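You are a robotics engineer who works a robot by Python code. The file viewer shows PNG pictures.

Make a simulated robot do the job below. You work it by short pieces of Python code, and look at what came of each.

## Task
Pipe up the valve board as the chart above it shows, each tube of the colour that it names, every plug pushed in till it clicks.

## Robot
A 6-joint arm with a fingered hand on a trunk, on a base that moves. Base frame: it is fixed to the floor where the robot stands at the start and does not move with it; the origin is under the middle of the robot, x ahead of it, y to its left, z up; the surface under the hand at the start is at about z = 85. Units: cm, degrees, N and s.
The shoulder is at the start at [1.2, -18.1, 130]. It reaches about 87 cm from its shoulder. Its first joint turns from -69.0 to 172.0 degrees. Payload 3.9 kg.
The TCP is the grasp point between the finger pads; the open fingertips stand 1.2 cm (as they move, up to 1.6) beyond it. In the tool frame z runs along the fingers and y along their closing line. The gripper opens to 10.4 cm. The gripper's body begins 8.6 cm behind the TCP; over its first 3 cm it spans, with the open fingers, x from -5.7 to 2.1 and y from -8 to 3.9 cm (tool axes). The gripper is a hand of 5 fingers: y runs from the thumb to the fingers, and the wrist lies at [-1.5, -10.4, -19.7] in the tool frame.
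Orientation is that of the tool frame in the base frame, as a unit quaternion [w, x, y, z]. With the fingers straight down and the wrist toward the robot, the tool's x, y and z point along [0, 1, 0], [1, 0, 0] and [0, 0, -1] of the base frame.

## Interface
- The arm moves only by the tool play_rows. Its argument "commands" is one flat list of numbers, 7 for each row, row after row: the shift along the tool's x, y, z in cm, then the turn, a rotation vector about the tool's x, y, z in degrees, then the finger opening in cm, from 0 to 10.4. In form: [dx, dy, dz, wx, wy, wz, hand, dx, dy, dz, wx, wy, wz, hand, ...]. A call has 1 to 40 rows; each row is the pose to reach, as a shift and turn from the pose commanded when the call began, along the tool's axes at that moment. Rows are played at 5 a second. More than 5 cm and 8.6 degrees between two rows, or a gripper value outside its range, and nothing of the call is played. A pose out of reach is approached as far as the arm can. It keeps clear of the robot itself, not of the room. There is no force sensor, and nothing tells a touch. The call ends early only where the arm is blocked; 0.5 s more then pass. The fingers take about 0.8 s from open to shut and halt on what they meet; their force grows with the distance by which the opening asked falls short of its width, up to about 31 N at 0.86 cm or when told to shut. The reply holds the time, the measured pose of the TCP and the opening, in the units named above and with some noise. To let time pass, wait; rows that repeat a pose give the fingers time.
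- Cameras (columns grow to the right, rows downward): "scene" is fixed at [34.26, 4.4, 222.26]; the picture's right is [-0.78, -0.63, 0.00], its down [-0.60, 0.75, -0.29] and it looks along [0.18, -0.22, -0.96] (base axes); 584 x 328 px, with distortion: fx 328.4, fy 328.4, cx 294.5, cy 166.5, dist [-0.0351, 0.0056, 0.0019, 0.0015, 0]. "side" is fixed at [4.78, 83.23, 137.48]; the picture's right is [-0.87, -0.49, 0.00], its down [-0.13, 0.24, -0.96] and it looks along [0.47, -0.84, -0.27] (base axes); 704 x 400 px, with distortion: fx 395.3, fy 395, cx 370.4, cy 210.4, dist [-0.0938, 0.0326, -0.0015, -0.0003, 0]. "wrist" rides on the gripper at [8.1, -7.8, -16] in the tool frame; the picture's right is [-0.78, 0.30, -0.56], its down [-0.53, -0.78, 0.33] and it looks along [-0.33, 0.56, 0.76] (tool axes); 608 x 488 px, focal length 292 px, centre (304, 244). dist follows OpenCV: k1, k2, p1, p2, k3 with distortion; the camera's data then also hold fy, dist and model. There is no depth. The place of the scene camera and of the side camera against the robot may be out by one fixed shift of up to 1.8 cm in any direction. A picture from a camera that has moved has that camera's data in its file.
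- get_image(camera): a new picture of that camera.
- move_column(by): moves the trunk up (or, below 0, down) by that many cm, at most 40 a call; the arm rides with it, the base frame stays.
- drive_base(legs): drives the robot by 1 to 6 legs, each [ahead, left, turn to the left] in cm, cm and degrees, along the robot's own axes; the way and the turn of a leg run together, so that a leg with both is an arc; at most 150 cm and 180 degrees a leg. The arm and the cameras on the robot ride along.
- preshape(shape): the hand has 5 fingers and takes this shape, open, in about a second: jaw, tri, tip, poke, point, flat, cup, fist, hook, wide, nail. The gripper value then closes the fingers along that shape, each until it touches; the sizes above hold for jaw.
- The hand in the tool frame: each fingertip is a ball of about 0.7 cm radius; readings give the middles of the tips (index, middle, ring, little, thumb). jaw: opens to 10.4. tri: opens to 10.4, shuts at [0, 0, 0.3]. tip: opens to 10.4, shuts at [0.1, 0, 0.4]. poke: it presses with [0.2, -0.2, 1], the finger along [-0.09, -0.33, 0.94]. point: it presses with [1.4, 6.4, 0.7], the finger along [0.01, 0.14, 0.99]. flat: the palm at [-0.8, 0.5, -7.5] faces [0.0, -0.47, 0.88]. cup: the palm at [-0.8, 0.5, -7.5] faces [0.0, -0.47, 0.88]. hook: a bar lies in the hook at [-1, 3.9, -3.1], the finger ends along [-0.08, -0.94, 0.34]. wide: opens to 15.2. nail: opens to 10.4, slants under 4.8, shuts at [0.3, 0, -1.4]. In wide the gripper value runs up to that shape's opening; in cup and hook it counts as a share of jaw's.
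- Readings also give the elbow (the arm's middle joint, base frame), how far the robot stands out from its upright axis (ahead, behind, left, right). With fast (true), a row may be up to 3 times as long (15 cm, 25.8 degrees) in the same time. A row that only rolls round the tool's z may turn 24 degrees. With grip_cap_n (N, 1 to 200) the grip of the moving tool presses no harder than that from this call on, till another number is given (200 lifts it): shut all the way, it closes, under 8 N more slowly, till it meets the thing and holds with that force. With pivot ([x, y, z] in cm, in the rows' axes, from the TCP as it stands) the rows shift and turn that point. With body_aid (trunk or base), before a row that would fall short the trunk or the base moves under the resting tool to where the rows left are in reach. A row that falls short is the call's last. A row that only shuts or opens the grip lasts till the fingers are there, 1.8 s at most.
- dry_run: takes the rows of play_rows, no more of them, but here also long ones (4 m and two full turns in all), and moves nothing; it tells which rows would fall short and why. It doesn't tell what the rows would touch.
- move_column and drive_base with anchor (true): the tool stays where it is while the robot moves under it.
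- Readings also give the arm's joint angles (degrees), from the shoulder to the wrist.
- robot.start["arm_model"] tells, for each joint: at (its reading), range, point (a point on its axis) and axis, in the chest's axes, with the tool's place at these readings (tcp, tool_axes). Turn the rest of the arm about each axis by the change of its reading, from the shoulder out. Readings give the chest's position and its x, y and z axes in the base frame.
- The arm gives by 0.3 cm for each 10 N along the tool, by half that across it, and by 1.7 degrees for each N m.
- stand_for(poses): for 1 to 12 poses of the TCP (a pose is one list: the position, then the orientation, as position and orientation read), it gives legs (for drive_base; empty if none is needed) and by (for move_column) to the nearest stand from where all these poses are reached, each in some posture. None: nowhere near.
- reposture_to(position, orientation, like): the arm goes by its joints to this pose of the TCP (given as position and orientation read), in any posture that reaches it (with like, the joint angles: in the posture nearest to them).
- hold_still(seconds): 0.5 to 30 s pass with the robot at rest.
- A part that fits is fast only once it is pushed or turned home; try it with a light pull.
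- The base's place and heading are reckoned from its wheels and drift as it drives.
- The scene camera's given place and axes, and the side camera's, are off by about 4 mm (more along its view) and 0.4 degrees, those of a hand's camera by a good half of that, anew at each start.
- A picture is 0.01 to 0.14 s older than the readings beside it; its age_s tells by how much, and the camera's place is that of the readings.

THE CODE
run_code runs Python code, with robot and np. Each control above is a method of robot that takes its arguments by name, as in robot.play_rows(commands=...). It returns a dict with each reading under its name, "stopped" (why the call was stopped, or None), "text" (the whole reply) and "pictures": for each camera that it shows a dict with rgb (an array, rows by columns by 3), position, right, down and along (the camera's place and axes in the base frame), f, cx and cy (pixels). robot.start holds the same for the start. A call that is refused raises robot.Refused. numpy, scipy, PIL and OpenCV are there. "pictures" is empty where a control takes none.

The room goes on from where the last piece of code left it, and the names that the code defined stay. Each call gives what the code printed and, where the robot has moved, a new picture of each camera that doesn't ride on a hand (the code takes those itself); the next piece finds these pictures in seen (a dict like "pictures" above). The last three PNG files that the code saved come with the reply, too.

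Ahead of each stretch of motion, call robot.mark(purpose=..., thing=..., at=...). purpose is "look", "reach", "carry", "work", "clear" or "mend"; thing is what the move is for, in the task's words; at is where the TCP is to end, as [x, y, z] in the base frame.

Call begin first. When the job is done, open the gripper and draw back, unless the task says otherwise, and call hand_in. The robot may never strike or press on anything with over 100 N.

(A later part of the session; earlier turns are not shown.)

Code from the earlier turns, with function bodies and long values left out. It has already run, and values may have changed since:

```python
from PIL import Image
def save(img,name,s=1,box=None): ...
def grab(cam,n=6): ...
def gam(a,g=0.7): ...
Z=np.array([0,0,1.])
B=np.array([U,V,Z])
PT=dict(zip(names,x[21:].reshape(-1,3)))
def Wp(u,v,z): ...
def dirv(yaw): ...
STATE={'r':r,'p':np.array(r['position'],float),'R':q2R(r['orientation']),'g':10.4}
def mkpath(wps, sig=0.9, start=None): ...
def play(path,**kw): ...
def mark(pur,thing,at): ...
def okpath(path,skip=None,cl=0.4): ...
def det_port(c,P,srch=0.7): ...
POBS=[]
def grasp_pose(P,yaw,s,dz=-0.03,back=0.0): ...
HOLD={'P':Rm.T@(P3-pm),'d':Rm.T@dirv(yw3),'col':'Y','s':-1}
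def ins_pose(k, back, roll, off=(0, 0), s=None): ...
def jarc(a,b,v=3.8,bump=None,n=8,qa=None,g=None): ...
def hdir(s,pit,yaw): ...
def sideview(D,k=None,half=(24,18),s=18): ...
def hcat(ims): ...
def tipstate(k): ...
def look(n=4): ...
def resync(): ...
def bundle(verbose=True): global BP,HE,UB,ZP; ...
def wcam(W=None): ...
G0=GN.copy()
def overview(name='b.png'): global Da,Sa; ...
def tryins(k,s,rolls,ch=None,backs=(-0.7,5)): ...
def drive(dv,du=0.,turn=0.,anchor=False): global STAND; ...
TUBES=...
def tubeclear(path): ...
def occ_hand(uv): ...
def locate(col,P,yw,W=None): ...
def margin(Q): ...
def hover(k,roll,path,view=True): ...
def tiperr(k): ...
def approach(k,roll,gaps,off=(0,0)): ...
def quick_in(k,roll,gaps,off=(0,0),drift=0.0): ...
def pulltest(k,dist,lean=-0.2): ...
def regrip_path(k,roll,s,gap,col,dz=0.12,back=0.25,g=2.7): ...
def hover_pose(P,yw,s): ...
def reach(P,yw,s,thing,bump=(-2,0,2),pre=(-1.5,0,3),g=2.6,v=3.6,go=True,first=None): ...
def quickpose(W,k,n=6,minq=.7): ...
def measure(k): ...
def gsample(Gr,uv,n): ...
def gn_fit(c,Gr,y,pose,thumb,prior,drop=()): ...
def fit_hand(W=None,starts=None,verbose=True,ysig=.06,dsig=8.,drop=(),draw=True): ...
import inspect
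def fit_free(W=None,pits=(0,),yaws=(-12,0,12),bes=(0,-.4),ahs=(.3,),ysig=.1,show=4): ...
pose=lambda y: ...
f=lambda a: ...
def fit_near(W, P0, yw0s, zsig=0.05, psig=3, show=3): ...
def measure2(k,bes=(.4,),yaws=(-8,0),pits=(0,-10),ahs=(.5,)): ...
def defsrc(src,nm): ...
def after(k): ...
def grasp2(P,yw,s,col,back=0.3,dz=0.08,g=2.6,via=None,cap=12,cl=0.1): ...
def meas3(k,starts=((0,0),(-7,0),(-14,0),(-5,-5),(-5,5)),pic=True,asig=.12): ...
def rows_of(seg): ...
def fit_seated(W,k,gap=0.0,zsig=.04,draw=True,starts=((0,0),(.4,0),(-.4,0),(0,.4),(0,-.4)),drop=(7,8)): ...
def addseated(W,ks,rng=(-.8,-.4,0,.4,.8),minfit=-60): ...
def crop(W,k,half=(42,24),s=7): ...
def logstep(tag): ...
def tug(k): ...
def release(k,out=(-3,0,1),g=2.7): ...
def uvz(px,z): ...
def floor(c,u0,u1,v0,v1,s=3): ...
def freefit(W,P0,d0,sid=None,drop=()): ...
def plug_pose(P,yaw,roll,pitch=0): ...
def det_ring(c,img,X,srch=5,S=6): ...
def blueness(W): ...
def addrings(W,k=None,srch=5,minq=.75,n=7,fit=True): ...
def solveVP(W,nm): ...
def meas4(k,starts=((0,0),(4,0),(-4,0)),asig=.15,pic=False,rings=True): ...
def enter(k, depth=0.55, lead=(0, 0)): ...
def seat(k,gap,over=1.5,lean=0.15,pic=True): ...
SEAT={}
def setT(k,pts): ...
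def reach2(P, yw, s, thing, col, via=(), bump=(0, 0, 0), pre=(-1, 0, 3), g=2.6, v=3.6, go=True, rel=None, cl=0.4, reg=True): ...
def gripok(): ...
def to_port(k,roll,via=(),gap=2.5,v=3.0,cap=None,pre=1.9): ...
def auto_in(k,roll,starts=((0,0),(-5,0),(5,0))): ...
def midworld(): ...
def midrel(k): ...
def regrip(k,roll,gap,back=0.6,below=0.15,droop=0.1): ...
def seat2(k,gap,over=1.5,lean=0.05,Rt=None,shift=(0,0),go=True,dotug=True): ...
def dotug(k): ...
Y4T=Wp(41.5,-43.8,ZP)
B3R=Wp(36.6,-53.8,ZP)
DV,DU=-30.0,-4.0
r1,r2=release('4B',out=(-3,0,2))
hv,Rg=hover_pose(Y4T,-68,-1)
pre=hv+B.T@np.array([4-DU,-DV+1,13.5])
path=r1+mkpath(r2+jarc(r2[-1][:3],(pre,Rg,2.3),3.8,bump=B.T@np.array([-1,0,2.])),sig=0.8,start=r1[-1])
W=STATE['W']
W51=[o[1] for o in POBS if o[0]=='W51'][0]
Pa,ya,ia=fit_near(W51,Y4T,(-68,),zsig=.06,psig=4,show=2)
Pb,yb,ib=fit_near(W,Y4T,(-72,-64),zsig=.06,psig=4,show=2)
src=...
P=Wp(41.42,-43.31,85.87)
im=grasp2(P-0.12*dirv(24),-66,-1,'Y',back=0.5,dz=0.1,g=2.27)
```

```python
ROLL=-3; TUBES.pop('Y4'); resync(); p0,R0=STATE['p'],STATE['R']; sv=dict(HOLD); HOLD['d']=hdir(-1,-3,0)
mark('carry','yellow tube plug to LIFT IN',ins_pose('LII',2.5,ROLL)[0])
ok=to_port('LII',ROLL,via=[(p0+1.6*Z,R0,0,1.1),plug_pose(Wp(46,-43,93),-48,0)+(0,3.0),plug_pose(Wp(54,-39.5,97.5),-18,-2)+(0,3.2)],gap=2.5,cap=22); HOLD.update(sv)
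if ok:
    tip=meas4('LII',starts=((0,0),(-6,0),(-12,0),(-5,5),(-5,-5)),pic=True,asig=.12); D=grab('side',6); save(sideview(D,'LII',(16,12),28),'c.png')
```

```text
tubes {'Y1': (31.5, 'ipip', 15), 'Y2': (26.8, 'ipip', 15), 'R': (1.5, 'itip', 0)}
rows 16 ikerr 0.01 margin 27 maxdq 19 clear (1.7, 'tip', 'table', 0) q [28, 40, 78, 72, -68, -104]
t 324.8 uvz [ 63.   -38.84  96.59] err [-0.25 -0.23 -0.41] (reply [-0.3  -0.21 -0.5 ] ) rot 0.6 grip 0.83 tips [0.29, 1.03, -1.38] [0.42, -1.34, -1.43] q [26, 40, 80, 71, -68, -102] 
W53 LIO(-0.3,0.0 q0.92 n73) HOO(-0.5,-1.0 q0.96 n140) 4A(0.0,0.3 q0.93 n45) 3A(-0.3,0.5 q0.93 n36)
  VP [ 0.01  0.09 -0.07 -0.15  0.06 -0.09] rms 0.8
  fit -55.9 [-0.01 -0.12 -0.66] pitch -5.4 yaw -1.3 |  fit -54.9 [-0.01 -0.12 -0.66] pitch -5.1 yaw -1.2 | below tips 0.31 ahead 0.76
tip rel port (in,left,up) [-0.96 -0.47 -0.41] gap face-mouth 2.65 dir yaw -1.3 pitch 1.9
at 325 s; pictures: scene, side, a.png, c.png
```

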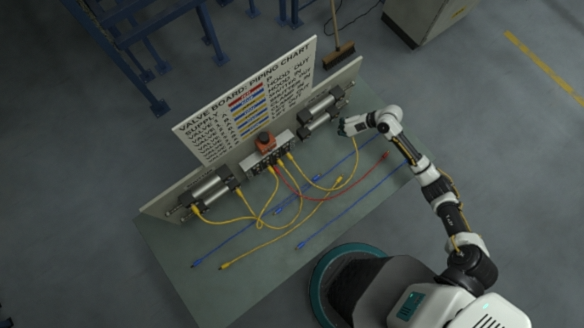

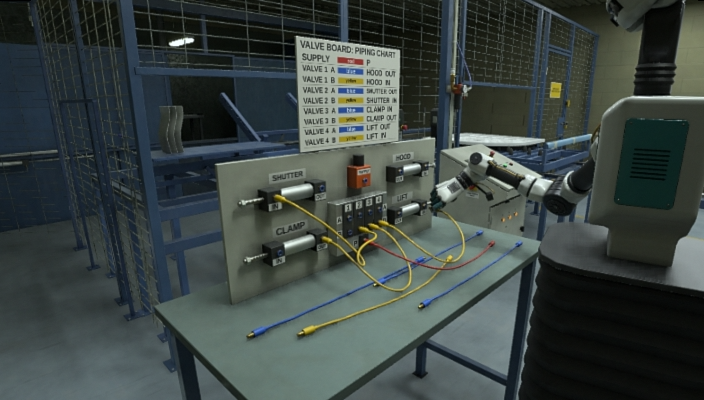

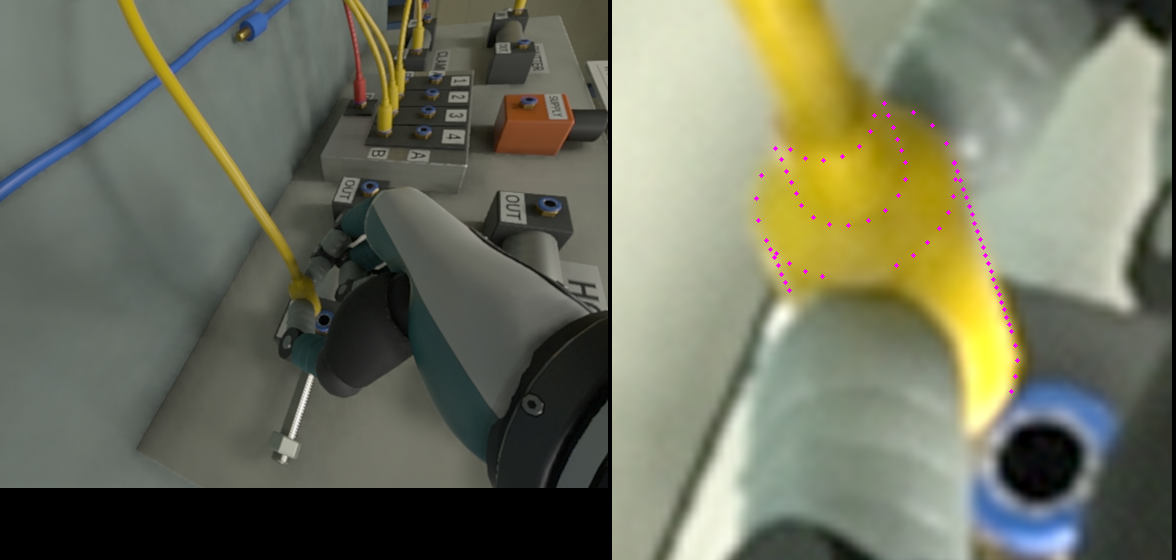

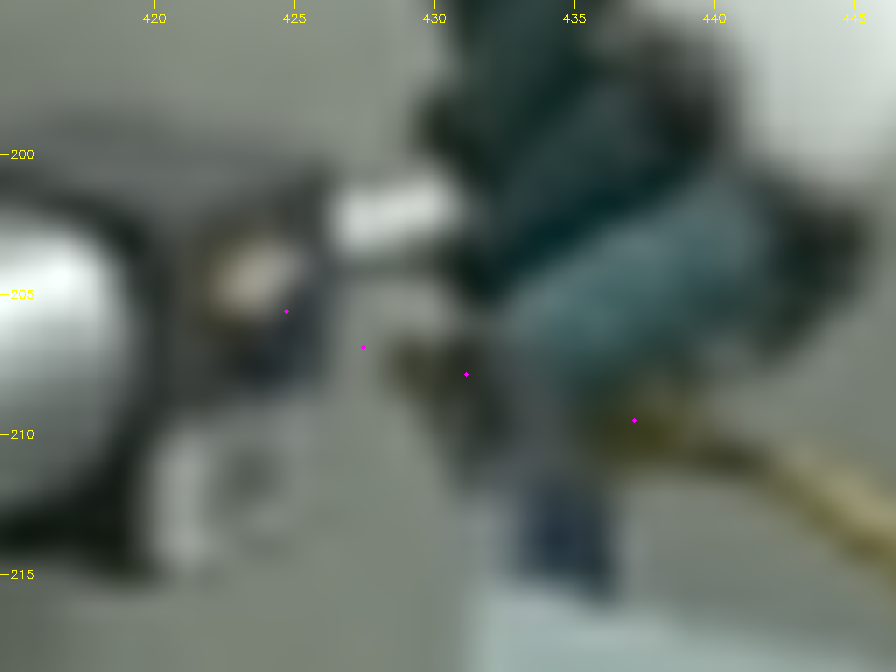

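```python
W=look(3); c=wcam(W); d=det_port(c,PT['LII'],.6); print('LII hole',d and (d[1],d[2]))
mark('work','plug into LIFT IN',ins_pose('LII',0,ROLL)[0]); fit_hand(starts=[(0,0),(0,4)],dsig=5,draw=False,asig=.12)
if approach('LII',ROLL,[2.4,2.1]):
    tip=meas4('LII',starts=((0,0),(-3,0),(0,4),(0,-4)),pic=True,asig=.1); print(midrel('LII')); D=grab('side',6); save(sideview(D,'LII',(16,12),28),'c.png')
```

```text
LII hole (array([0.1 , 0.02]), np.float64(0.7493976011122706))
  fit -56.4 [-0.03 -0.09 -0.61] pitch -5.2 yaw -0.9 |  fit -56.2 [-0.03 -0.1  -0.62] pitch -5.6 yaw -1.6 | below tips 0.34 ahead 0.81
rows 2 ikerr 0.01 margin 33 maxdq 3 clear (4.4, 'rpip', 'li', 1) q [30, 39, 76, 71, -71, -104]
t 325.7 uvz [ 63.39 -38.56  97.02] err [-0.07 -0.02 -0.11] (reply [-0.06 -0.09  0.01] ) rot 0.4 grip 0.83 tips [0.29, 1.03, -1.38] [0.42, -1.34, -1.43] q [30, 40, 77, 71, -71, -103] 
W54 LIO(-1.8,-0.7 q0.92 n71) HOO(-1.8,-1.3 q0.95 n141) 4A(-1.3,-0.2 q0.93 n43) 3A(-1.2,0.0 q0.91 n34)
  VP [ 0.14  0.12 -0.   -0.12 -0.01 -0.05] rms 0.8
  fit -59.5 [-0.03 -0.12 -0.6 ] pitch -6.6 yaw -1.1 |  fit -58.9 [-0.07 -0.16 -0.6 ] pitch -7.4 yaw -3.0 | below tips 0.37 ahead 0.82
tip rel port (in,left,up) [-0.38 -0.07  0.1 ] gap face-mouth 2.08 dir yaw -0.1 pitch 1.6
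[-4.27 -0.1   0.36]
at 326 s; pictures: scene, side, a.png, c.png
```

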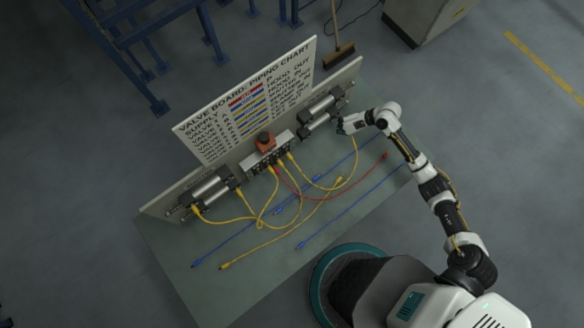

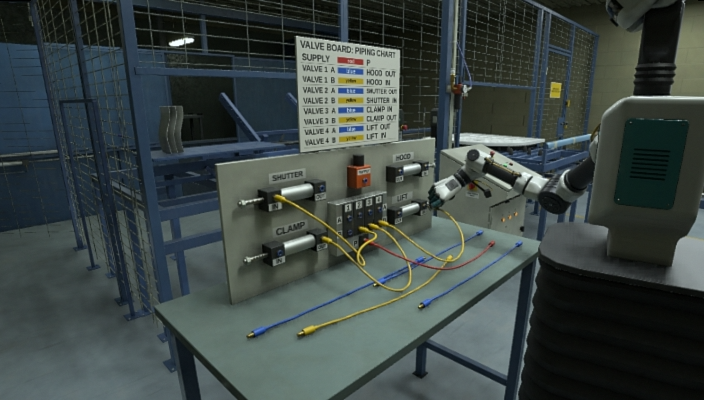

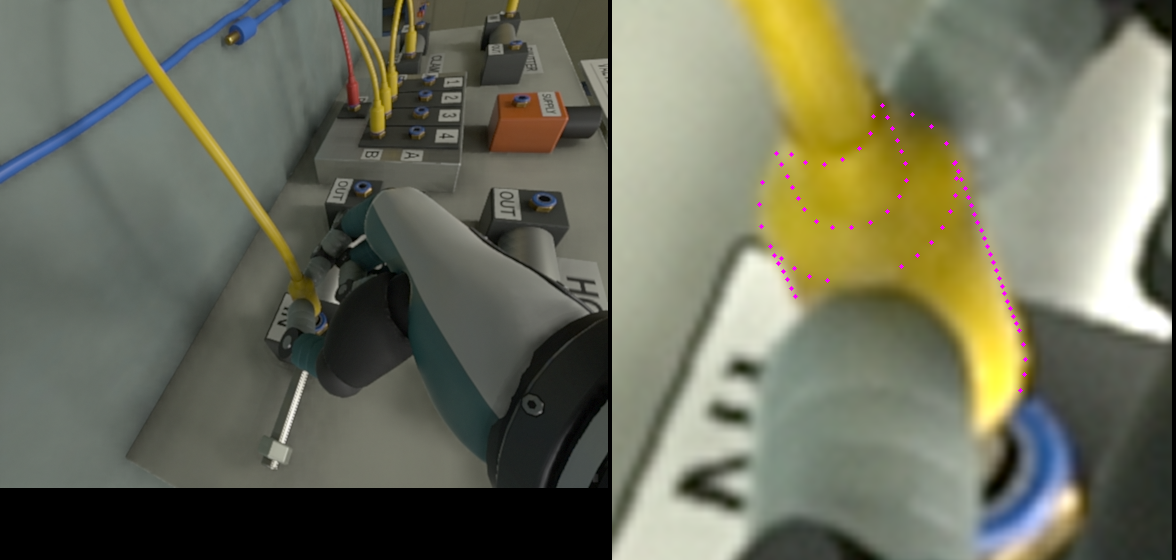

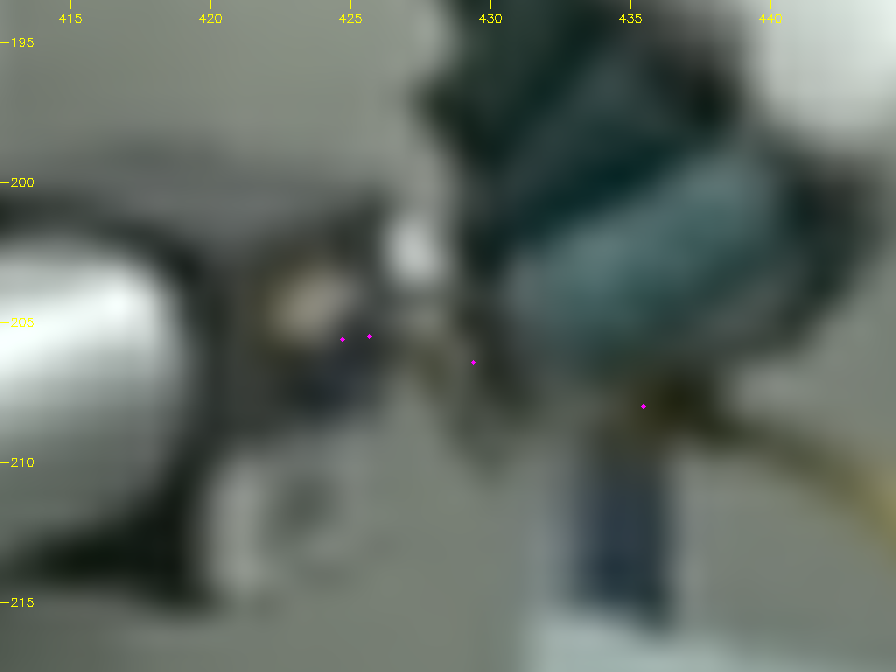

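```python
t0=logstep('0')[:4]; enter('LII',0.6); meas4('LII',starts=((0,0),(-4,0),(4,0),(0,4),(0,-4)),asig=.15,pic=True); print(t0,logstep('in')[:4],midrel('LII'))
```

```text
t 326.7 uvz [ 64.39 -38.28  97.11] err [-0.07  0.22  0.06] (reply [-0.02  0.04 -0.01] ) rot 0.2 grip 0.83 tips [0.29, 1.03, -1.38] [0.42, -1.34, -1.43] q [32, 38, 74, 70, -72, -104] 
W55 LIO(-0.2,-0.7 q0.92 n75) HOO(0.0,-1.7 q0.96 n152) 4A(0.0,-0.2 q0.94 n45) 3A(0.0,0.3 q0.94 n36)
  VP [ 0.01  0.16 -0.02 -0.19  0.06 -0.08] rms 0.9
  fit -62.2 [-0.04 -0.1  -0.59] pitch -8.1 yaw -1.4 |  fit -61.8 [-0.03 -0.09 -0.6 ] pitch -7.8 yaw -0.7 | below tips 0.38 ahead 0.82
tip rel port (in,left,up) [0.59 0.14 0.15] gap face-mouth 1.11 dir yaw -0.3 pitch 3.0
('0', 63.52, -0.03, 0.0098) ('in', 64.51, -0.02, 0.0096) [-3.31  0.11  0.32]
at 327 s; pictures: scene, side, a.png
```

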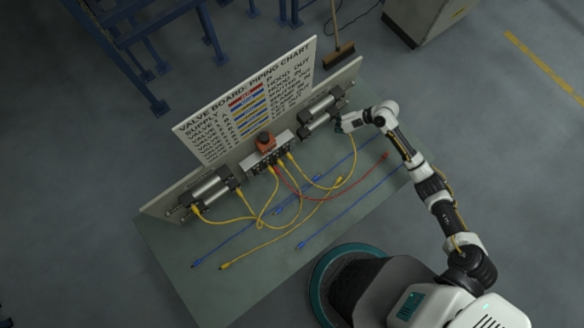

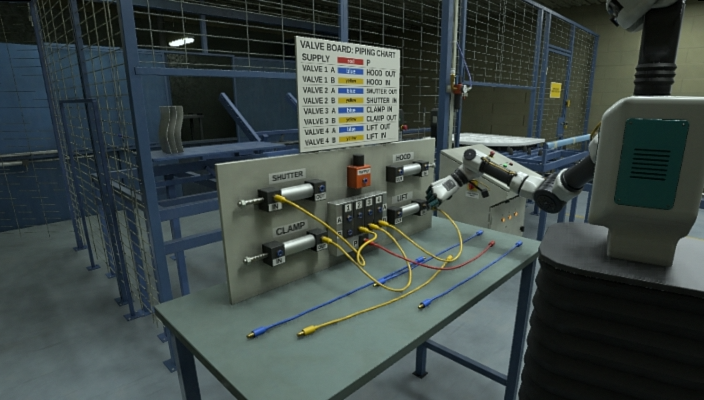

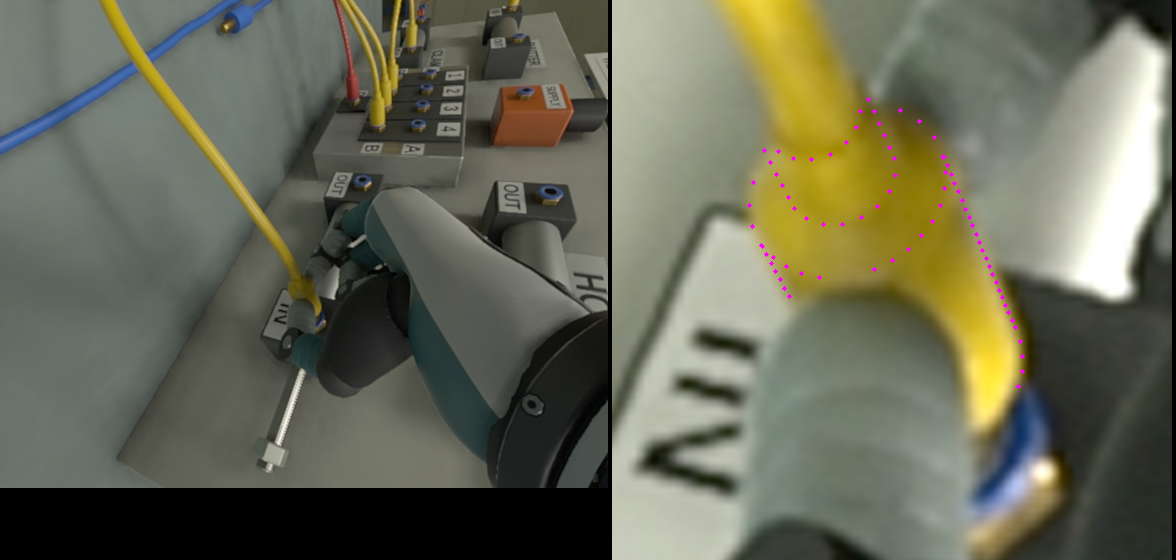

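```python
def after_seat(k):
    W=STATE['W']; im=fit_hand(starts=[(0,0),(4,0),(4,4)],asig=.5,drop=(7,8)); tipstate(k); D=grab('side',8)
    save(hcat([crop(W,k,(36,36),8),im[60:620,60:620],sideview(D,k,(12,12),24)]),'a.png')
if seat2('LII',1.15,over=1.5,lean=0.2,shift=(-0.1,0.0)): after_seat('LII')
```

```text
rows 7 ikerr 0.01 margin 26 maxdq 4 clear (1.7, 'rpip', 'li', 4) q [39, 36, 64, 69, -73, -110]
t 328.6 uvz [ 66.19 -38.55  97.1 ] err [-0.93  0.07  0.24] (reply [-0.96  0.08  0.24] ) rot 0.2 grip 0.98 tips [0.38, 1.21, -1.42] [0.51, -1.36, -1.57] q [40, 35, 64, 68, -73, -110] 
('press', 67.17, -0.94, 0.005) tips rel port [-1.68  0.    0.31]
  fit -58.5 [-0.08  0.17 -0.44] pitch -3.7 yaw 10.1 |  fit -57.9 [ 0.04  0.12 -0.59] pitch -4.6 yaw 8.8 | below tips 0.40 ahead 1.12
tip rel port (in,left,up) [ 2.41  0.85 -0.24] gap face-mouth -0.75 dir yaw 11.1 pitch -2.0
at 329 s; pictures: scene, side, a.png
```

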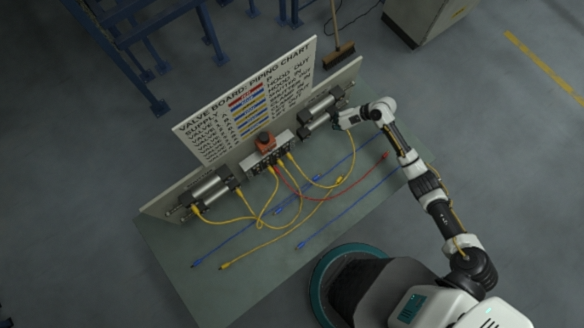

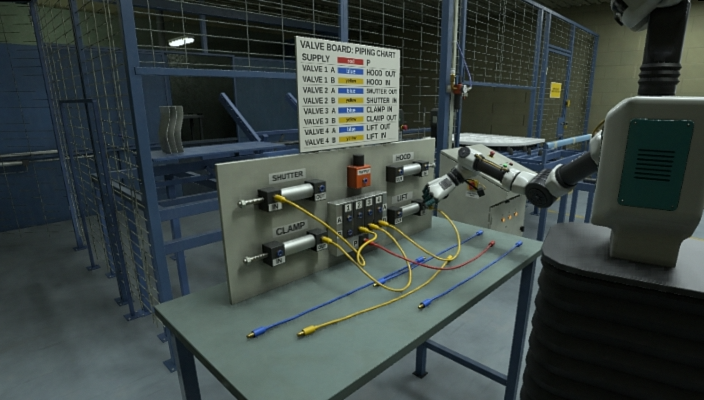

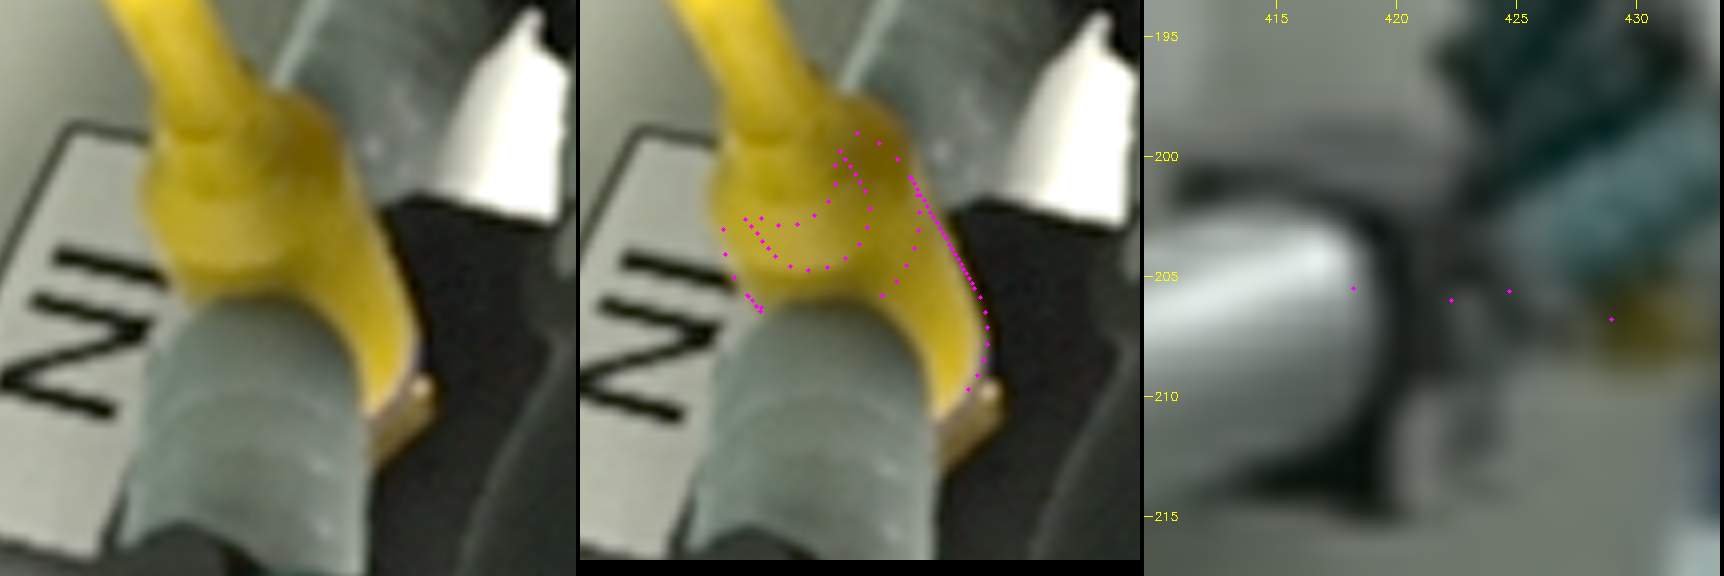

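```python
d=hdir(-1,-4,0); HOLD.update(P=G0+.3*d,d=d); dotug('LII'); a_=Image.open('a.png'); a_.save('c.png')
setT('Y4',[(64.5,-11.5,97),(57,-11.7,96),(48,-15,92.5),(44,-24,90),(48,-34,92.5),(57,-37,96),(64.5,-37.1,97.6)])
if SEAT['LII'][1][2]<0.33:
    res=reach2(B3R,-90,-1,'right plug of the front blue tube','B',rel=release('LII',out=(-3,-2,2)),bump=(0,-1,3))
```

```text
t 329.4 uvz [ 65.89 -38.36  97.02] err [0.1  0.25 0.16] (reply [0.11 0.13 0.23] ) rot 0.3 grip 0.86 tips [0.32, 1.2, -1.27] [0.53, -1.29, -1.5] q [37, 36, 68, 68, -72, -108] 
('tug', 65.85, 0.1, 0.0095)
rows 27 ikerr 2.78 margin 9 maxdq 17 clear (1.9, 'rpip', 'li', 0) q [-35, 50, 110, -20, -65, 39]
dry: would fall short: row 19, 20, 21, 22, 23, 24, 25, 26, 27 (row 19: the arm can't take that pose from this posture; short by 1.9 cm and 8.0 degrees; another posture of the arm reaches the last pose; with body_aid the robot looks for a place from which the rows are in reach)
fingertips at the last pose
tubes {'Y1': (32.0, 'ipip', 0), 'Y2': (27.5, 'ipip', 0), 'R': (8.3, 'ipip', 21), 'Y4': (2.1, 'itip', 0)}
[[66.0, -38.6, 96.9], [65.6, -38.7, 98.5], [59.4, -44.4, 98.7], [51.5, -53.1, 94.5], [43.5, -60.1, 93.7], [37.4, -61.6, 93.6], [35.4, -56.3, 89.4]]
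at 329 s; pictures: scene, side, a.png, c.png
```

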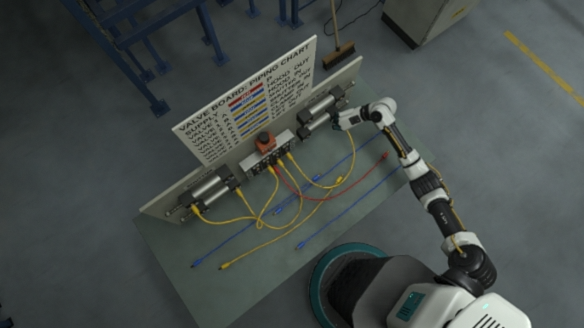

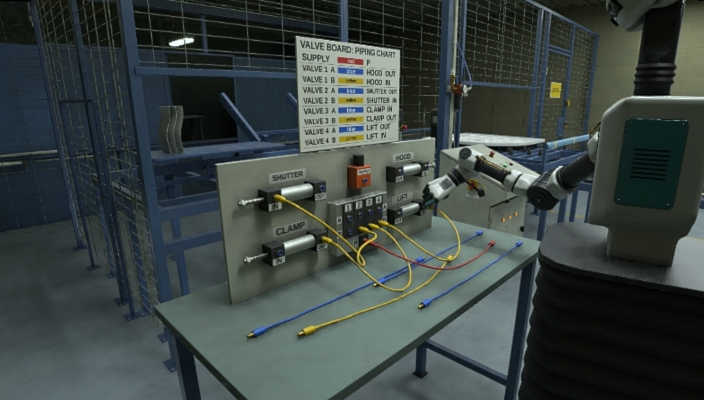

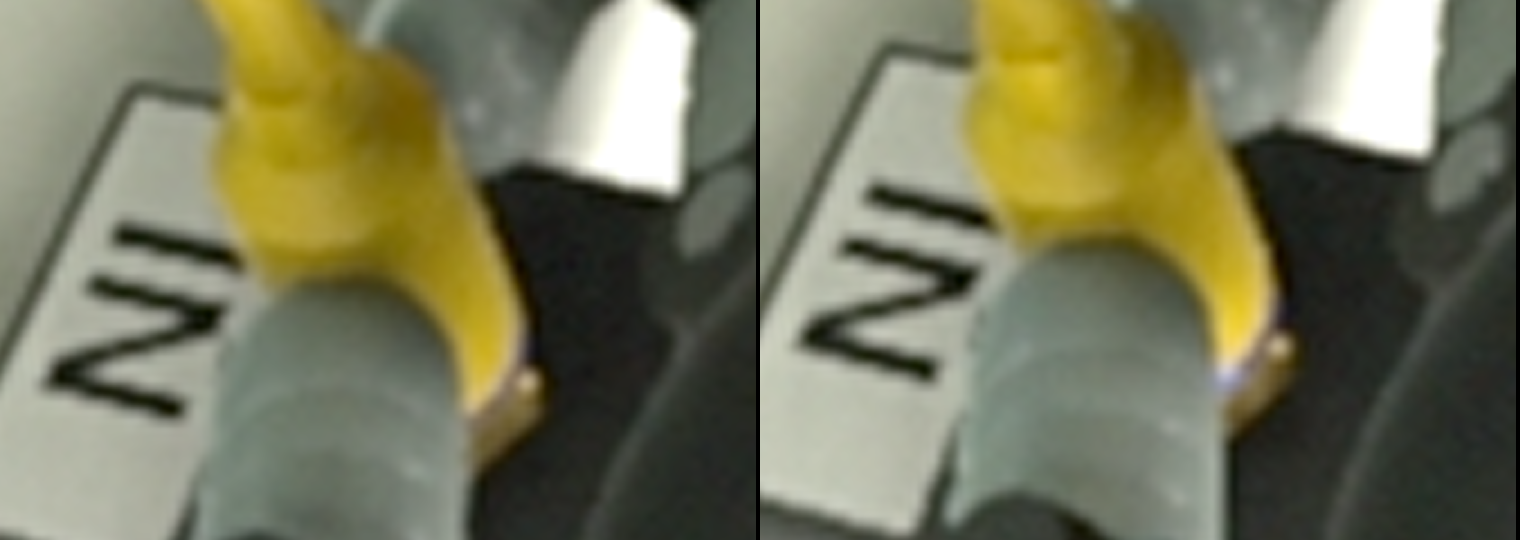

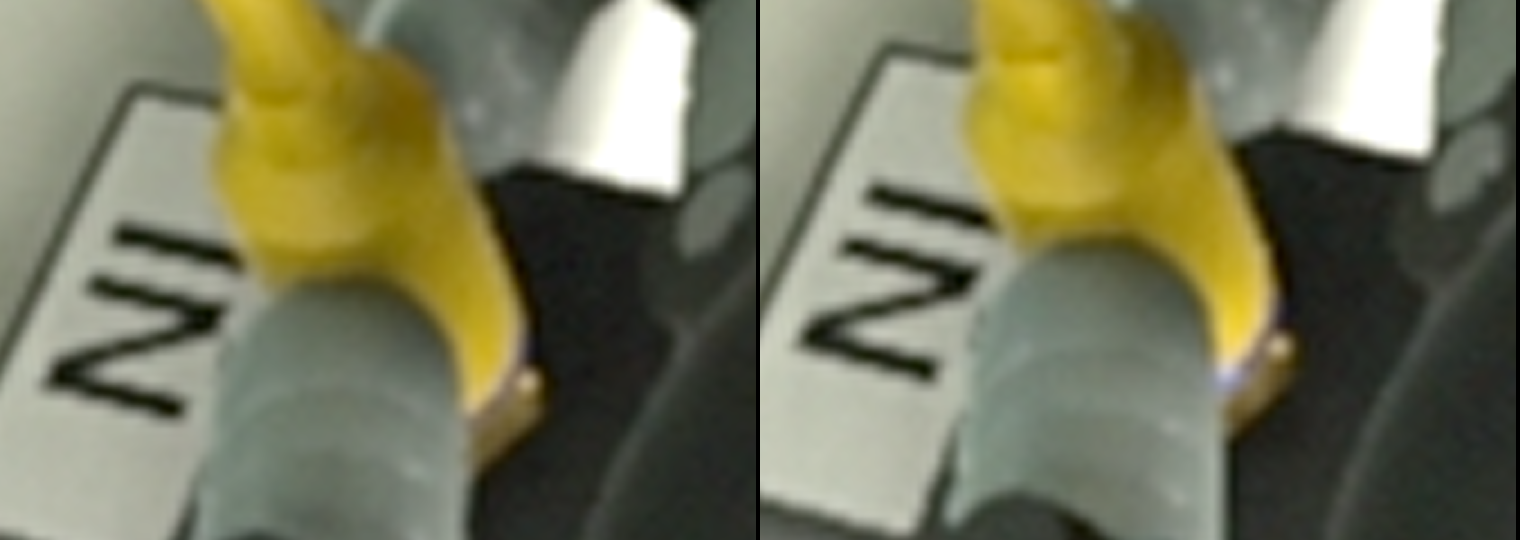

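```python
import inspect
print(B@B3R, B@STATE['p'], STATE['r']['robot x, y, heading'])
for out,bump,pre in [((-3,-2,2),(0,0,0),(0,0,1.5)),((-3,-2,1),(0,-2,0),(0.5,0,1)),((-3,-3,2),(0,-4,1),(0,0,2))]:
    print(out,bump,pre); reach2(B3R,-90,-1,'blue tube','B',rel=release('LII',out=out),bump=bump,pre=pre,go=False)
print(TUBES.keys())
save(overview(),'a.png') if False else None
```

```text
[ 36.6  -53.8   85.87] [ 65.8  -38.61  96.85] [-5.87, -7.22, -1.8]
(-3, -2, 2) (0, 0, 0) (0, 0, 1.5)
rows 25 ikerr 0.01 margin 27 maxdq 13 clear (1.9, 'rpip', 'li', 0) q [-35, 50, 110, -20, -65, 39]
tubes {'Y1': (32.0, 'ipip', 0), 'Y2': (27.5, 'ipip', 0), 'R': (6.0, 'ipip', 11), 'Y4': (2.1, 'itip', 0)}
[[66.0, -38.6, 96.9], [65.6, -38.7, 98.5], [59.8, -43.6, 97.7], [52.3, -50.7, 91.2], [44.3, -56.5, 88.6], [37.6, -57.7, 89.3], [35.7, -56.3, 88.6]]
(-3, -2, 1) (0, -2, 0) (0.5, 0, 1)
rows 24 ikerr 0.01 margin 27 maxdq 13 clear (1.9, 'rpip', 'li', 0) q [-35, 50, 110, -20, -65, 39]
tubes {'Y1': (32.1, 'ipip', 0), 'Y2': (27.6, 'ipip', 0), 'R': (6.6, 'imcp', 11), 'Y4': (2.0, 'itip', 0)}
[[66.0, -38.6, 96.9], [65.5, -38.7, 98.6], [59.2, -44.7, 96.1], [51.5, -52.9, 89.9], [43.5, -58.5, 87.8], [37.1, -57.4, 89.0]]
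(-3, -3, 2) (0, -4, 1) (0, 0, 2)
rows 26 ikerr 0.01 margin 18 maxdq 15 clear (1.9, 'rpip', 'li', 0) q [-35, 50, 110, -20, -65, 39]
tubes {'Y1': (32.1, 'ipip', 0), 'Y2': (27.6, 'ipip', 0), 'R': (8.3, 'ipip', 20), 'Y4': (2.0, 'itip', 0)}
[[66.0, -38.6, 96.9], [65.6, -38.7, 98.5], [60.2, -44.8, 98.6], [52.9, -53.9, 92.6], [45.1, -60.7, 90.1], [38.4, -60.7, 90.2], [35.7, -56.3, 88.7]]
dict_keys(['Y1', 'Y2', 'R', 'Y4'])
at 329 s; pictures: scene, side
```

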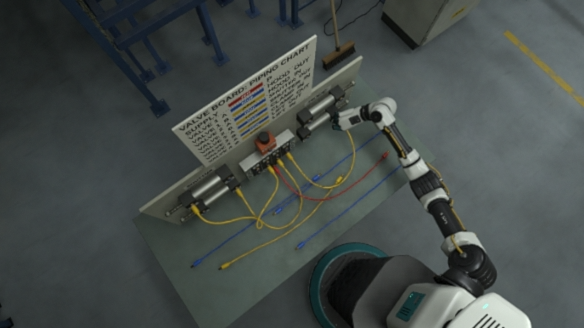

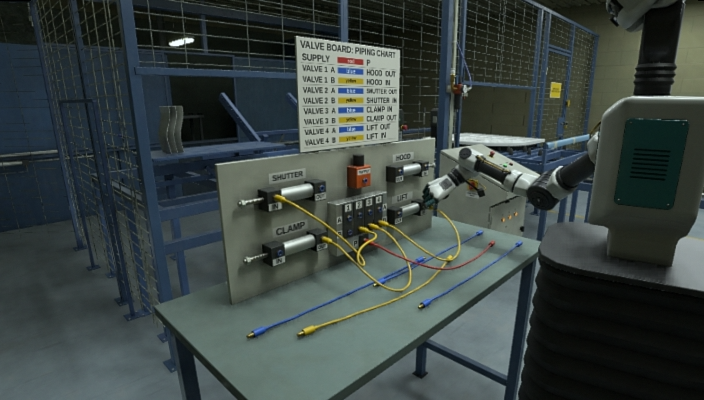

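```python
mark('clear','yellow plug in LIFT IN',STATE['p'])
res=reach2(B3R,-90,-1,'blue tube for LIFT OUT','B',rel=release('LII',out=(-3,-2,2)),bump=(0,-2,0.8),pre=(0,0,1.5))
print(res); overview()
```

```text
rows 25 ikerr 0.01 margin 26 maxdq 13 clear (1.9, 'rpip', 'li', 0) q [-35, 50, 110, -20, -65, 39]
tubes {'Y1': (32.0, 'ipip', 0), 'Y2': (27.5, 'ipip', 0), 'R': (7.7, 'ipip', 10), 'Y4': (2.1, 'itip', 0)}
t 335.9 uvz [ 35.79 -56.3   88.67] err [0.1  0.01 0.1 ] (reply [ 0.04 -0.02  0.13] ) rot 0.4 grip 2.64 tips [0.13, 1.87, -1.4] [0.17, -2.11, -1.51] q [-34, 49, 111, -21, -66, 38] 
W56 
plug [ 36.43 -53.5   85.87] yaw -88.4 off 0.22 rms 0.09
(array([ 22.51, -60.68,  85.87]), np.float64(-88.44149008950835))
at 336 s; pictures: scene, side, a.png, b.png
```

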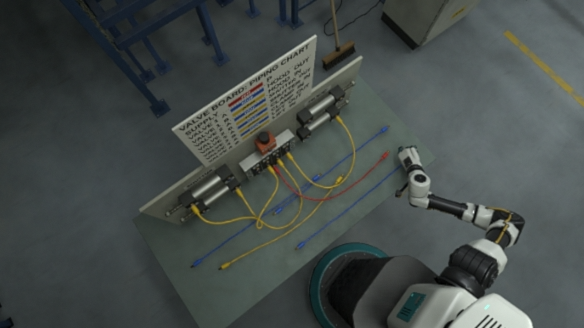

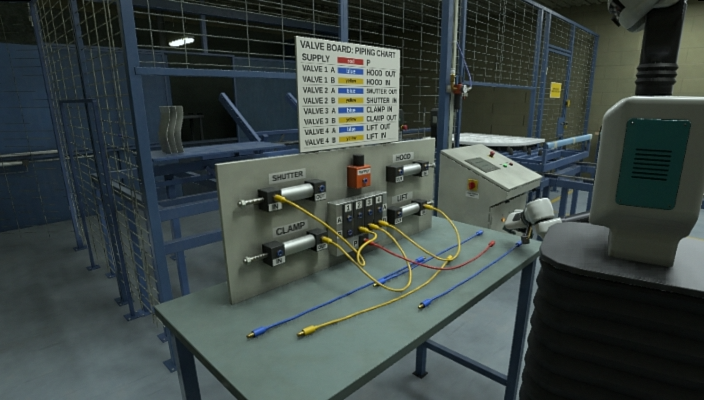

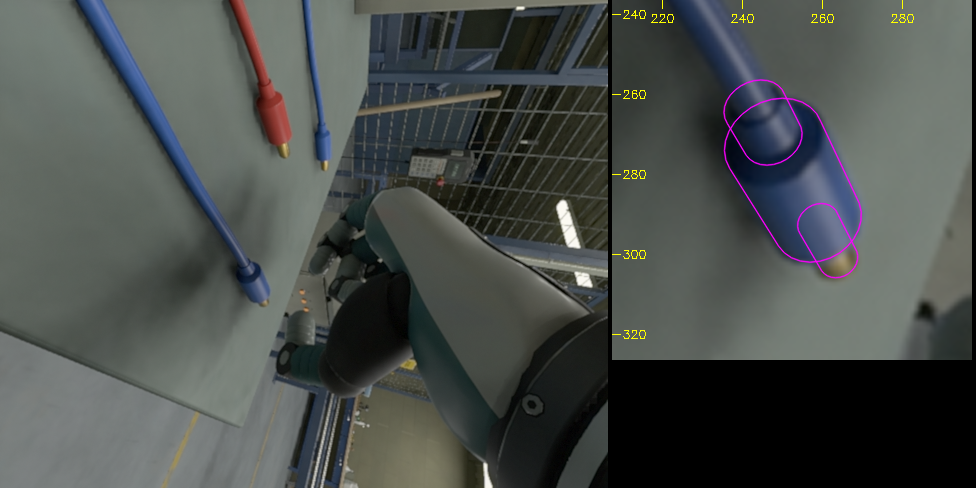

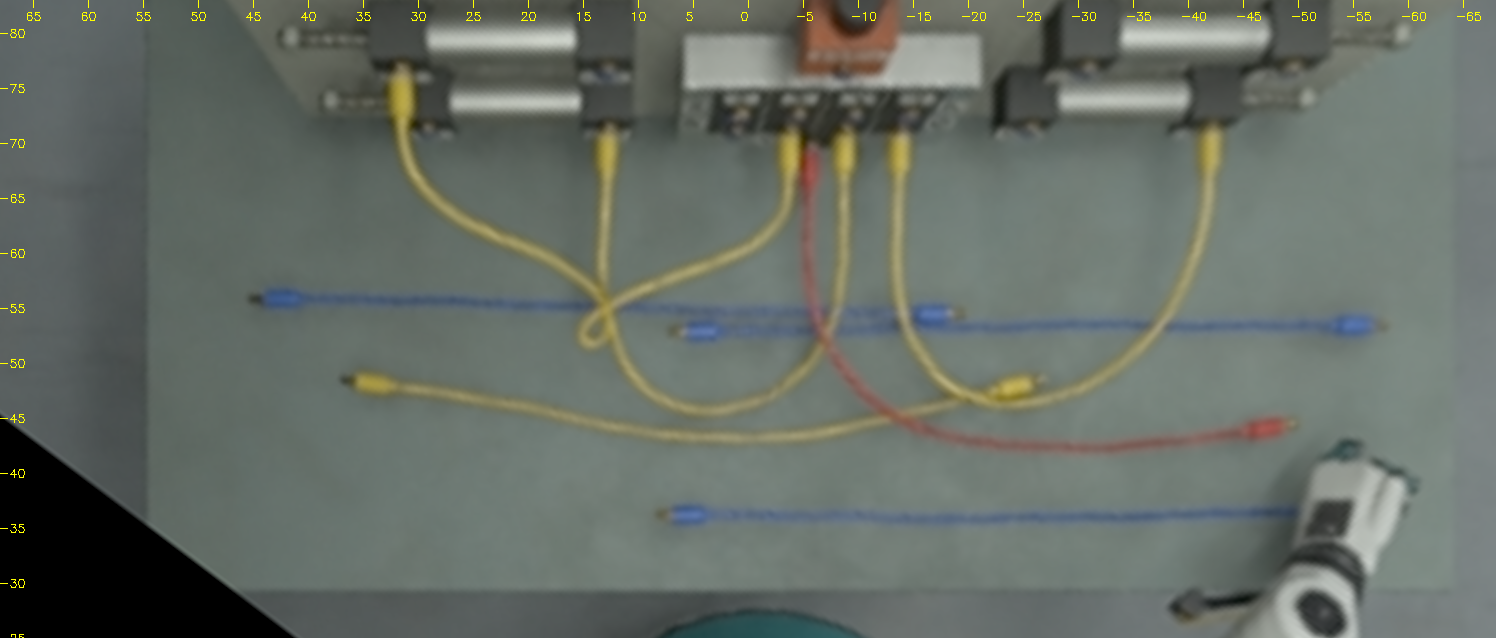

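```python
P,yw=res; W=STATE['W']
P2,yw2,im=fit_near(W,P,(yw,),zsig=.03,psig=2)
print(B@P,yw,B@P2,yw2)
Pg=(P+P2)/2; ywg=(yw+yw2)/2
if np.linalg.norm(P-P2)<0.45:
    mark('reach','blue tube for LIFT OUT',grasp_pose(Pg,ywg,-1,0.1,0.4)[0])
    im2=grasp2(Pg,ywg,-1,'B',back=0.4,dz=0.1,g=2.6)
    print(gripok(),HOLD); save(hcat([im[:600,:600],im2[60:620,60:620]]),'a.png')
else: save(im,'a.png')
```

```text
-78.7 [ 36.41 -53.51  85.87] [ -1.23 -88.55]
 -78.7 [ 36.41 -53.51  85.87] [ -1.18 -88.6 ]
 -73.3 [ 36.41 -53.45  85.87] [ -0.02 -89.68]
[ 36.43 -53.5   85.87] -88.44149008950835 [ 36.41 -53.51  85.87] -88.54629081473085
rows 6 ikerr 0.01 margin 32 maxdq 3 clear (1.6, 'tip', 'table', 4) q [-30, 41, 104, -26, -58, 34]
t 338.5 uvz [ 35.63 -55.75  85.06] err [ 0.09 -0.05 -0.1 ] (reply [ 0.06 -0.01  0.02] ) rot 0.3 grip 1.19 tips [0.32, 1.2, -1.47] [0.34, -1.46, -1.57] q [-30, 41, 105, -26, -59, 33] 
expected ahead 0.45 below -0.01 side -0.02 half-width 1.33
  fit -73.6 [ 0.02 -0.12 -1.07] pitch 0.9 yaw 1.4 |  fit -73.6 [ 0.02 -0.12 -1.07] pitch 0.8 yaw 1.2 | below tips 0.07 ahead 0.54
True {'P': array([ 0.02, -0.12, -1.07]), 'd': array([-0.67,  0.03,  0.74]), 'col': 'B', 's': -1, 'fit': np.float64(-73.58763782461862), 'ah': np.float64(0.4548301131282053)}
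at 339 s; pictures: scene, side, a.png
```

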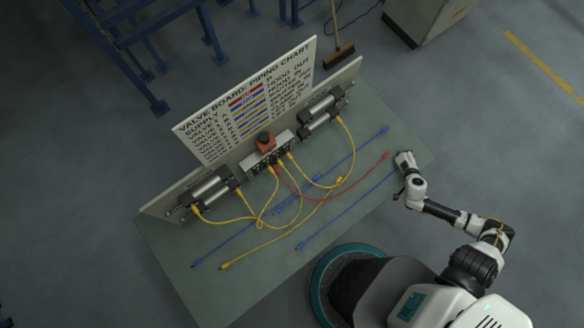

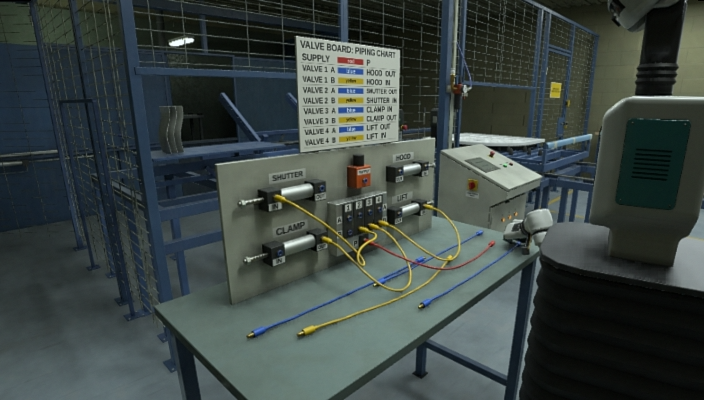

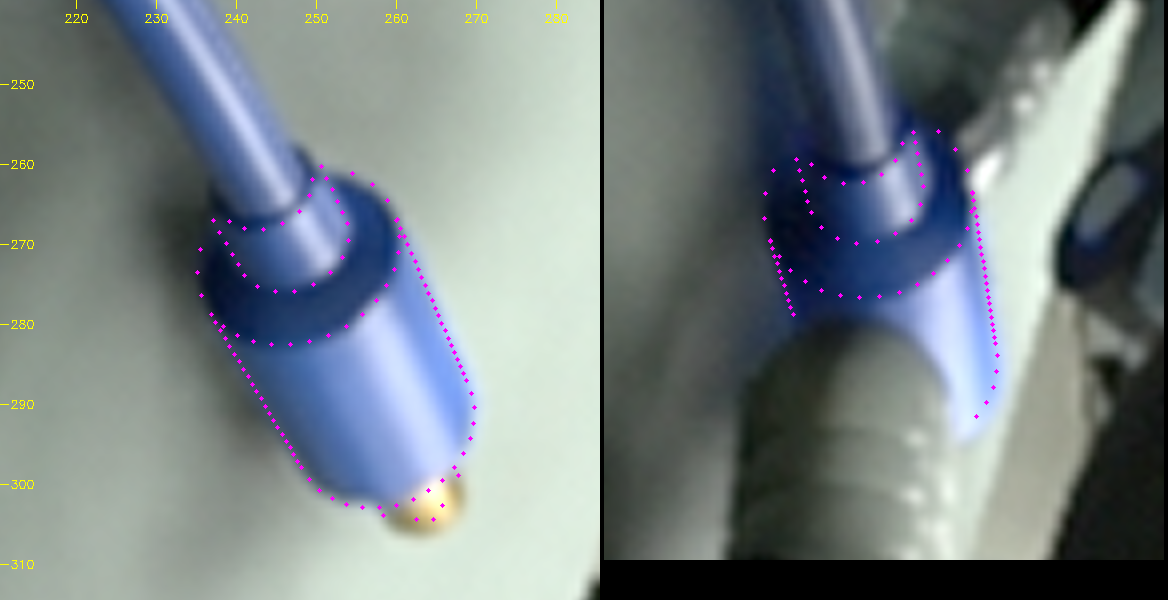

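```python
print({k:np.array([B@p for p in T]).round(0).tolist() for k,T in TUBES.items()})
tryins('LIO',-1,[-15,-8,0,8,15])
def plan_carry(via,k,roll,gap=2.5,pre=1.9,v=3.0):
    resync(); pv,Rv=ins_pose(k,gap,roll); pw,_=ins_pose(k,gap+pre,roll)
    path=mkpath(list(via)+[(pw+0.4*Z,Rv,0,v),(pv,Rv,0,1.1)],sig=0.8); tubeclear(path); ok=okpath(path,k)
    print(ok,np.array([B@(p+R@HOLD['P']) for p,R,g in path[::3]]).round(0).tolist()); return path
resync(); p0,R0=STATE['p'],STATE['R']
via=[(p0+2.5*Z,R0,0,1.5),plug_pose(Wp(44,-50,93),-75,0)+(0,3.0),plug_pose(Wp(52,-40,101),-40,0)+(0,3.0),plug_pose(Wp(58,-28,102),-10,0)+(0,3.0)]
path=plan_carry(via,'LIO',0)
```

```text
{'Y1': [[64.0, 28.0, 112.0], [60.0, 27.0, 111.0], [57.0, 22.0, 106.0], [55.0, 15.0, 100.0], [54.0, 9.0, 94.0], [52.0, 8.0, 90.0], [52.0, 12.0, 90.0], [53.0, 12.0, 95.0], [55.0, 4.0, 96.0], [58.0, -1.0, 96.0], [64.0, -2.0, 97.0]], 'Y2': [[64.0, 13.0, 98.0], [58.0, 13.0, 96.0], [50.0, 12.0, 92.0], [46.0, 4.0, 90.0], [48.0, -3.0, 90.0], [55.0, -7.0, 94.0], [64.0, -7.0, 97.0]], 'R': [[65.0, -5.0, 92.0], [58.0, -5.0, 92.0], [52.0, -6.0, 92.0], [46.0, -11.0, 90.0], [43.0, -18.0, 87.0], [43.0, -28.0, 86.0], [44.0, -47.0, 86.0]], 'Y4': [[64.0, -11.0, 97.0], [57.0, -12.0, 96.0], [48.0, -15.0, 92.0], [44.0, -24.0, 90.0], [48.0, -34.0, 92.0], [57.0, -37.0, 96.0], [64.0, -37.0, 98.0]]}
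  LIO -1 -15 [35, 34] (1.1, 'rpip', 'li') [25, 14, 96, 32, -76, -95]
  LIO -1 -8 [35, 36] (1.2, 'rpip', 'li') [24, 18, 96, 41, -72, -93]
  LIO -1 0 [35, 39] (1.4, 'rpip', 'li') [22, 22, 95, 51, -67, -91]
  LIO -1 8 [34, 42] (1.4, 'ttip', 'li') [21, 26, 94, 62, -61, -91]
  LIO -1 15 [32, 43] (1.4, 'ttip', 'li') [20, 28, 92, 72, -57, -93]
tubes {'Y1': (16.6, 'ipip', 22), 'Y2': (12.0, 'ipip', 22), 'R': (6.3, 'imcp', 0), 'Y4': (5.3, 'itip', 13)}
rows 23 ikerr 0.01 margin 27 maxdq 12 clear (1.5, 'tip', 'table', 0) q [26, 20, 90, 50, -65, -93]
True [[35.0, -55.0, 86.0], [37.0, -54.0, 89.0], [43.0, -51.0, 93.0], [48.0, -46.0, 98.0], [53.0, -39.0, 101.0], [57.0, -32.0, 102.0], [60.0, -25.0, 99.0], [63.0, -24.0, 98.0]]
at 339 s; pictures: scene, side
```

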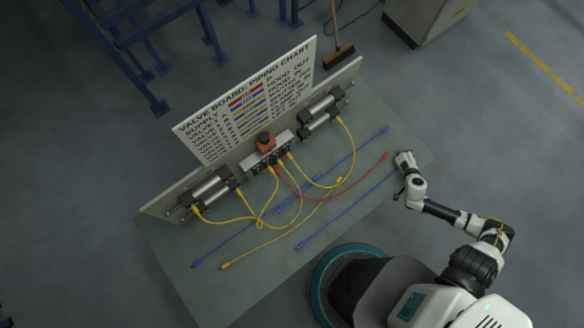

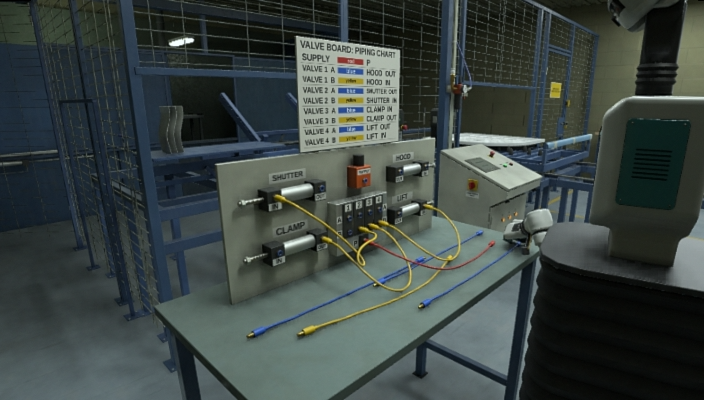

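```python
ROLL=0
mark('carry','blue plug to LIFT OUT',ins_pose('LIO',2.5,ROLL)[0])
if to_port('LIO',ROLL,via,gap=2.5,cap=22):
    print(meas4('LIO',pic=True)); print(tiperr('LIO'),gripok()); overview()
```

```text
tubes {'Y1': (16.6, 'ipip', 22), 'Y2': (12.0, 'ipip', 22), 'R': (6.3, 'imcp', 0), 'Y4': (5.3, 'itip', 13)}
rows 23 ikerr 0.01 margin 27 maxdq 12 clear (1.5, 'tip', 'table', 0) q [26, 20, 90, 50, -65, -93]
t 344.4 uvz [ 63.19 -23.18  96.9 ] err [-0.3   0.28 -0.04] (reply [-0.3   0.38  0.02] ) rot 0.2 grip 0.9 tips [0.33, 1.16, -1.3] [0.21, -1.46, -1.51] q [25, 20, 93, 48, -66, -91] 
W57 2A(-1.5,1.2 q0.93 n64)
  VP [ 0.09 -0.07 -0.05 -0.06 -0.07 -0.  ] rms 0.5
  fit -66.5 [-0.11 -0.18 -0.85] pitch -2.8 yaw -1.2 |  fit -66.3 [-0.11 -0.18 -0.85] pitch -2.6 yaw -1.1 | below tips 0.13 ahead 0.66
tip rel port (in,left,up) [-0.93  0.15  0.21] gap face-mouth 2.62 dir yaw -2.7 pitch 3.6
[-0.93  0.15  0.21]
(array([-0.93,  0.15,  0.21]), np.float64(4.465539162342508)) True
at 344 s; pictures: scene, side, a.png, b.png
```

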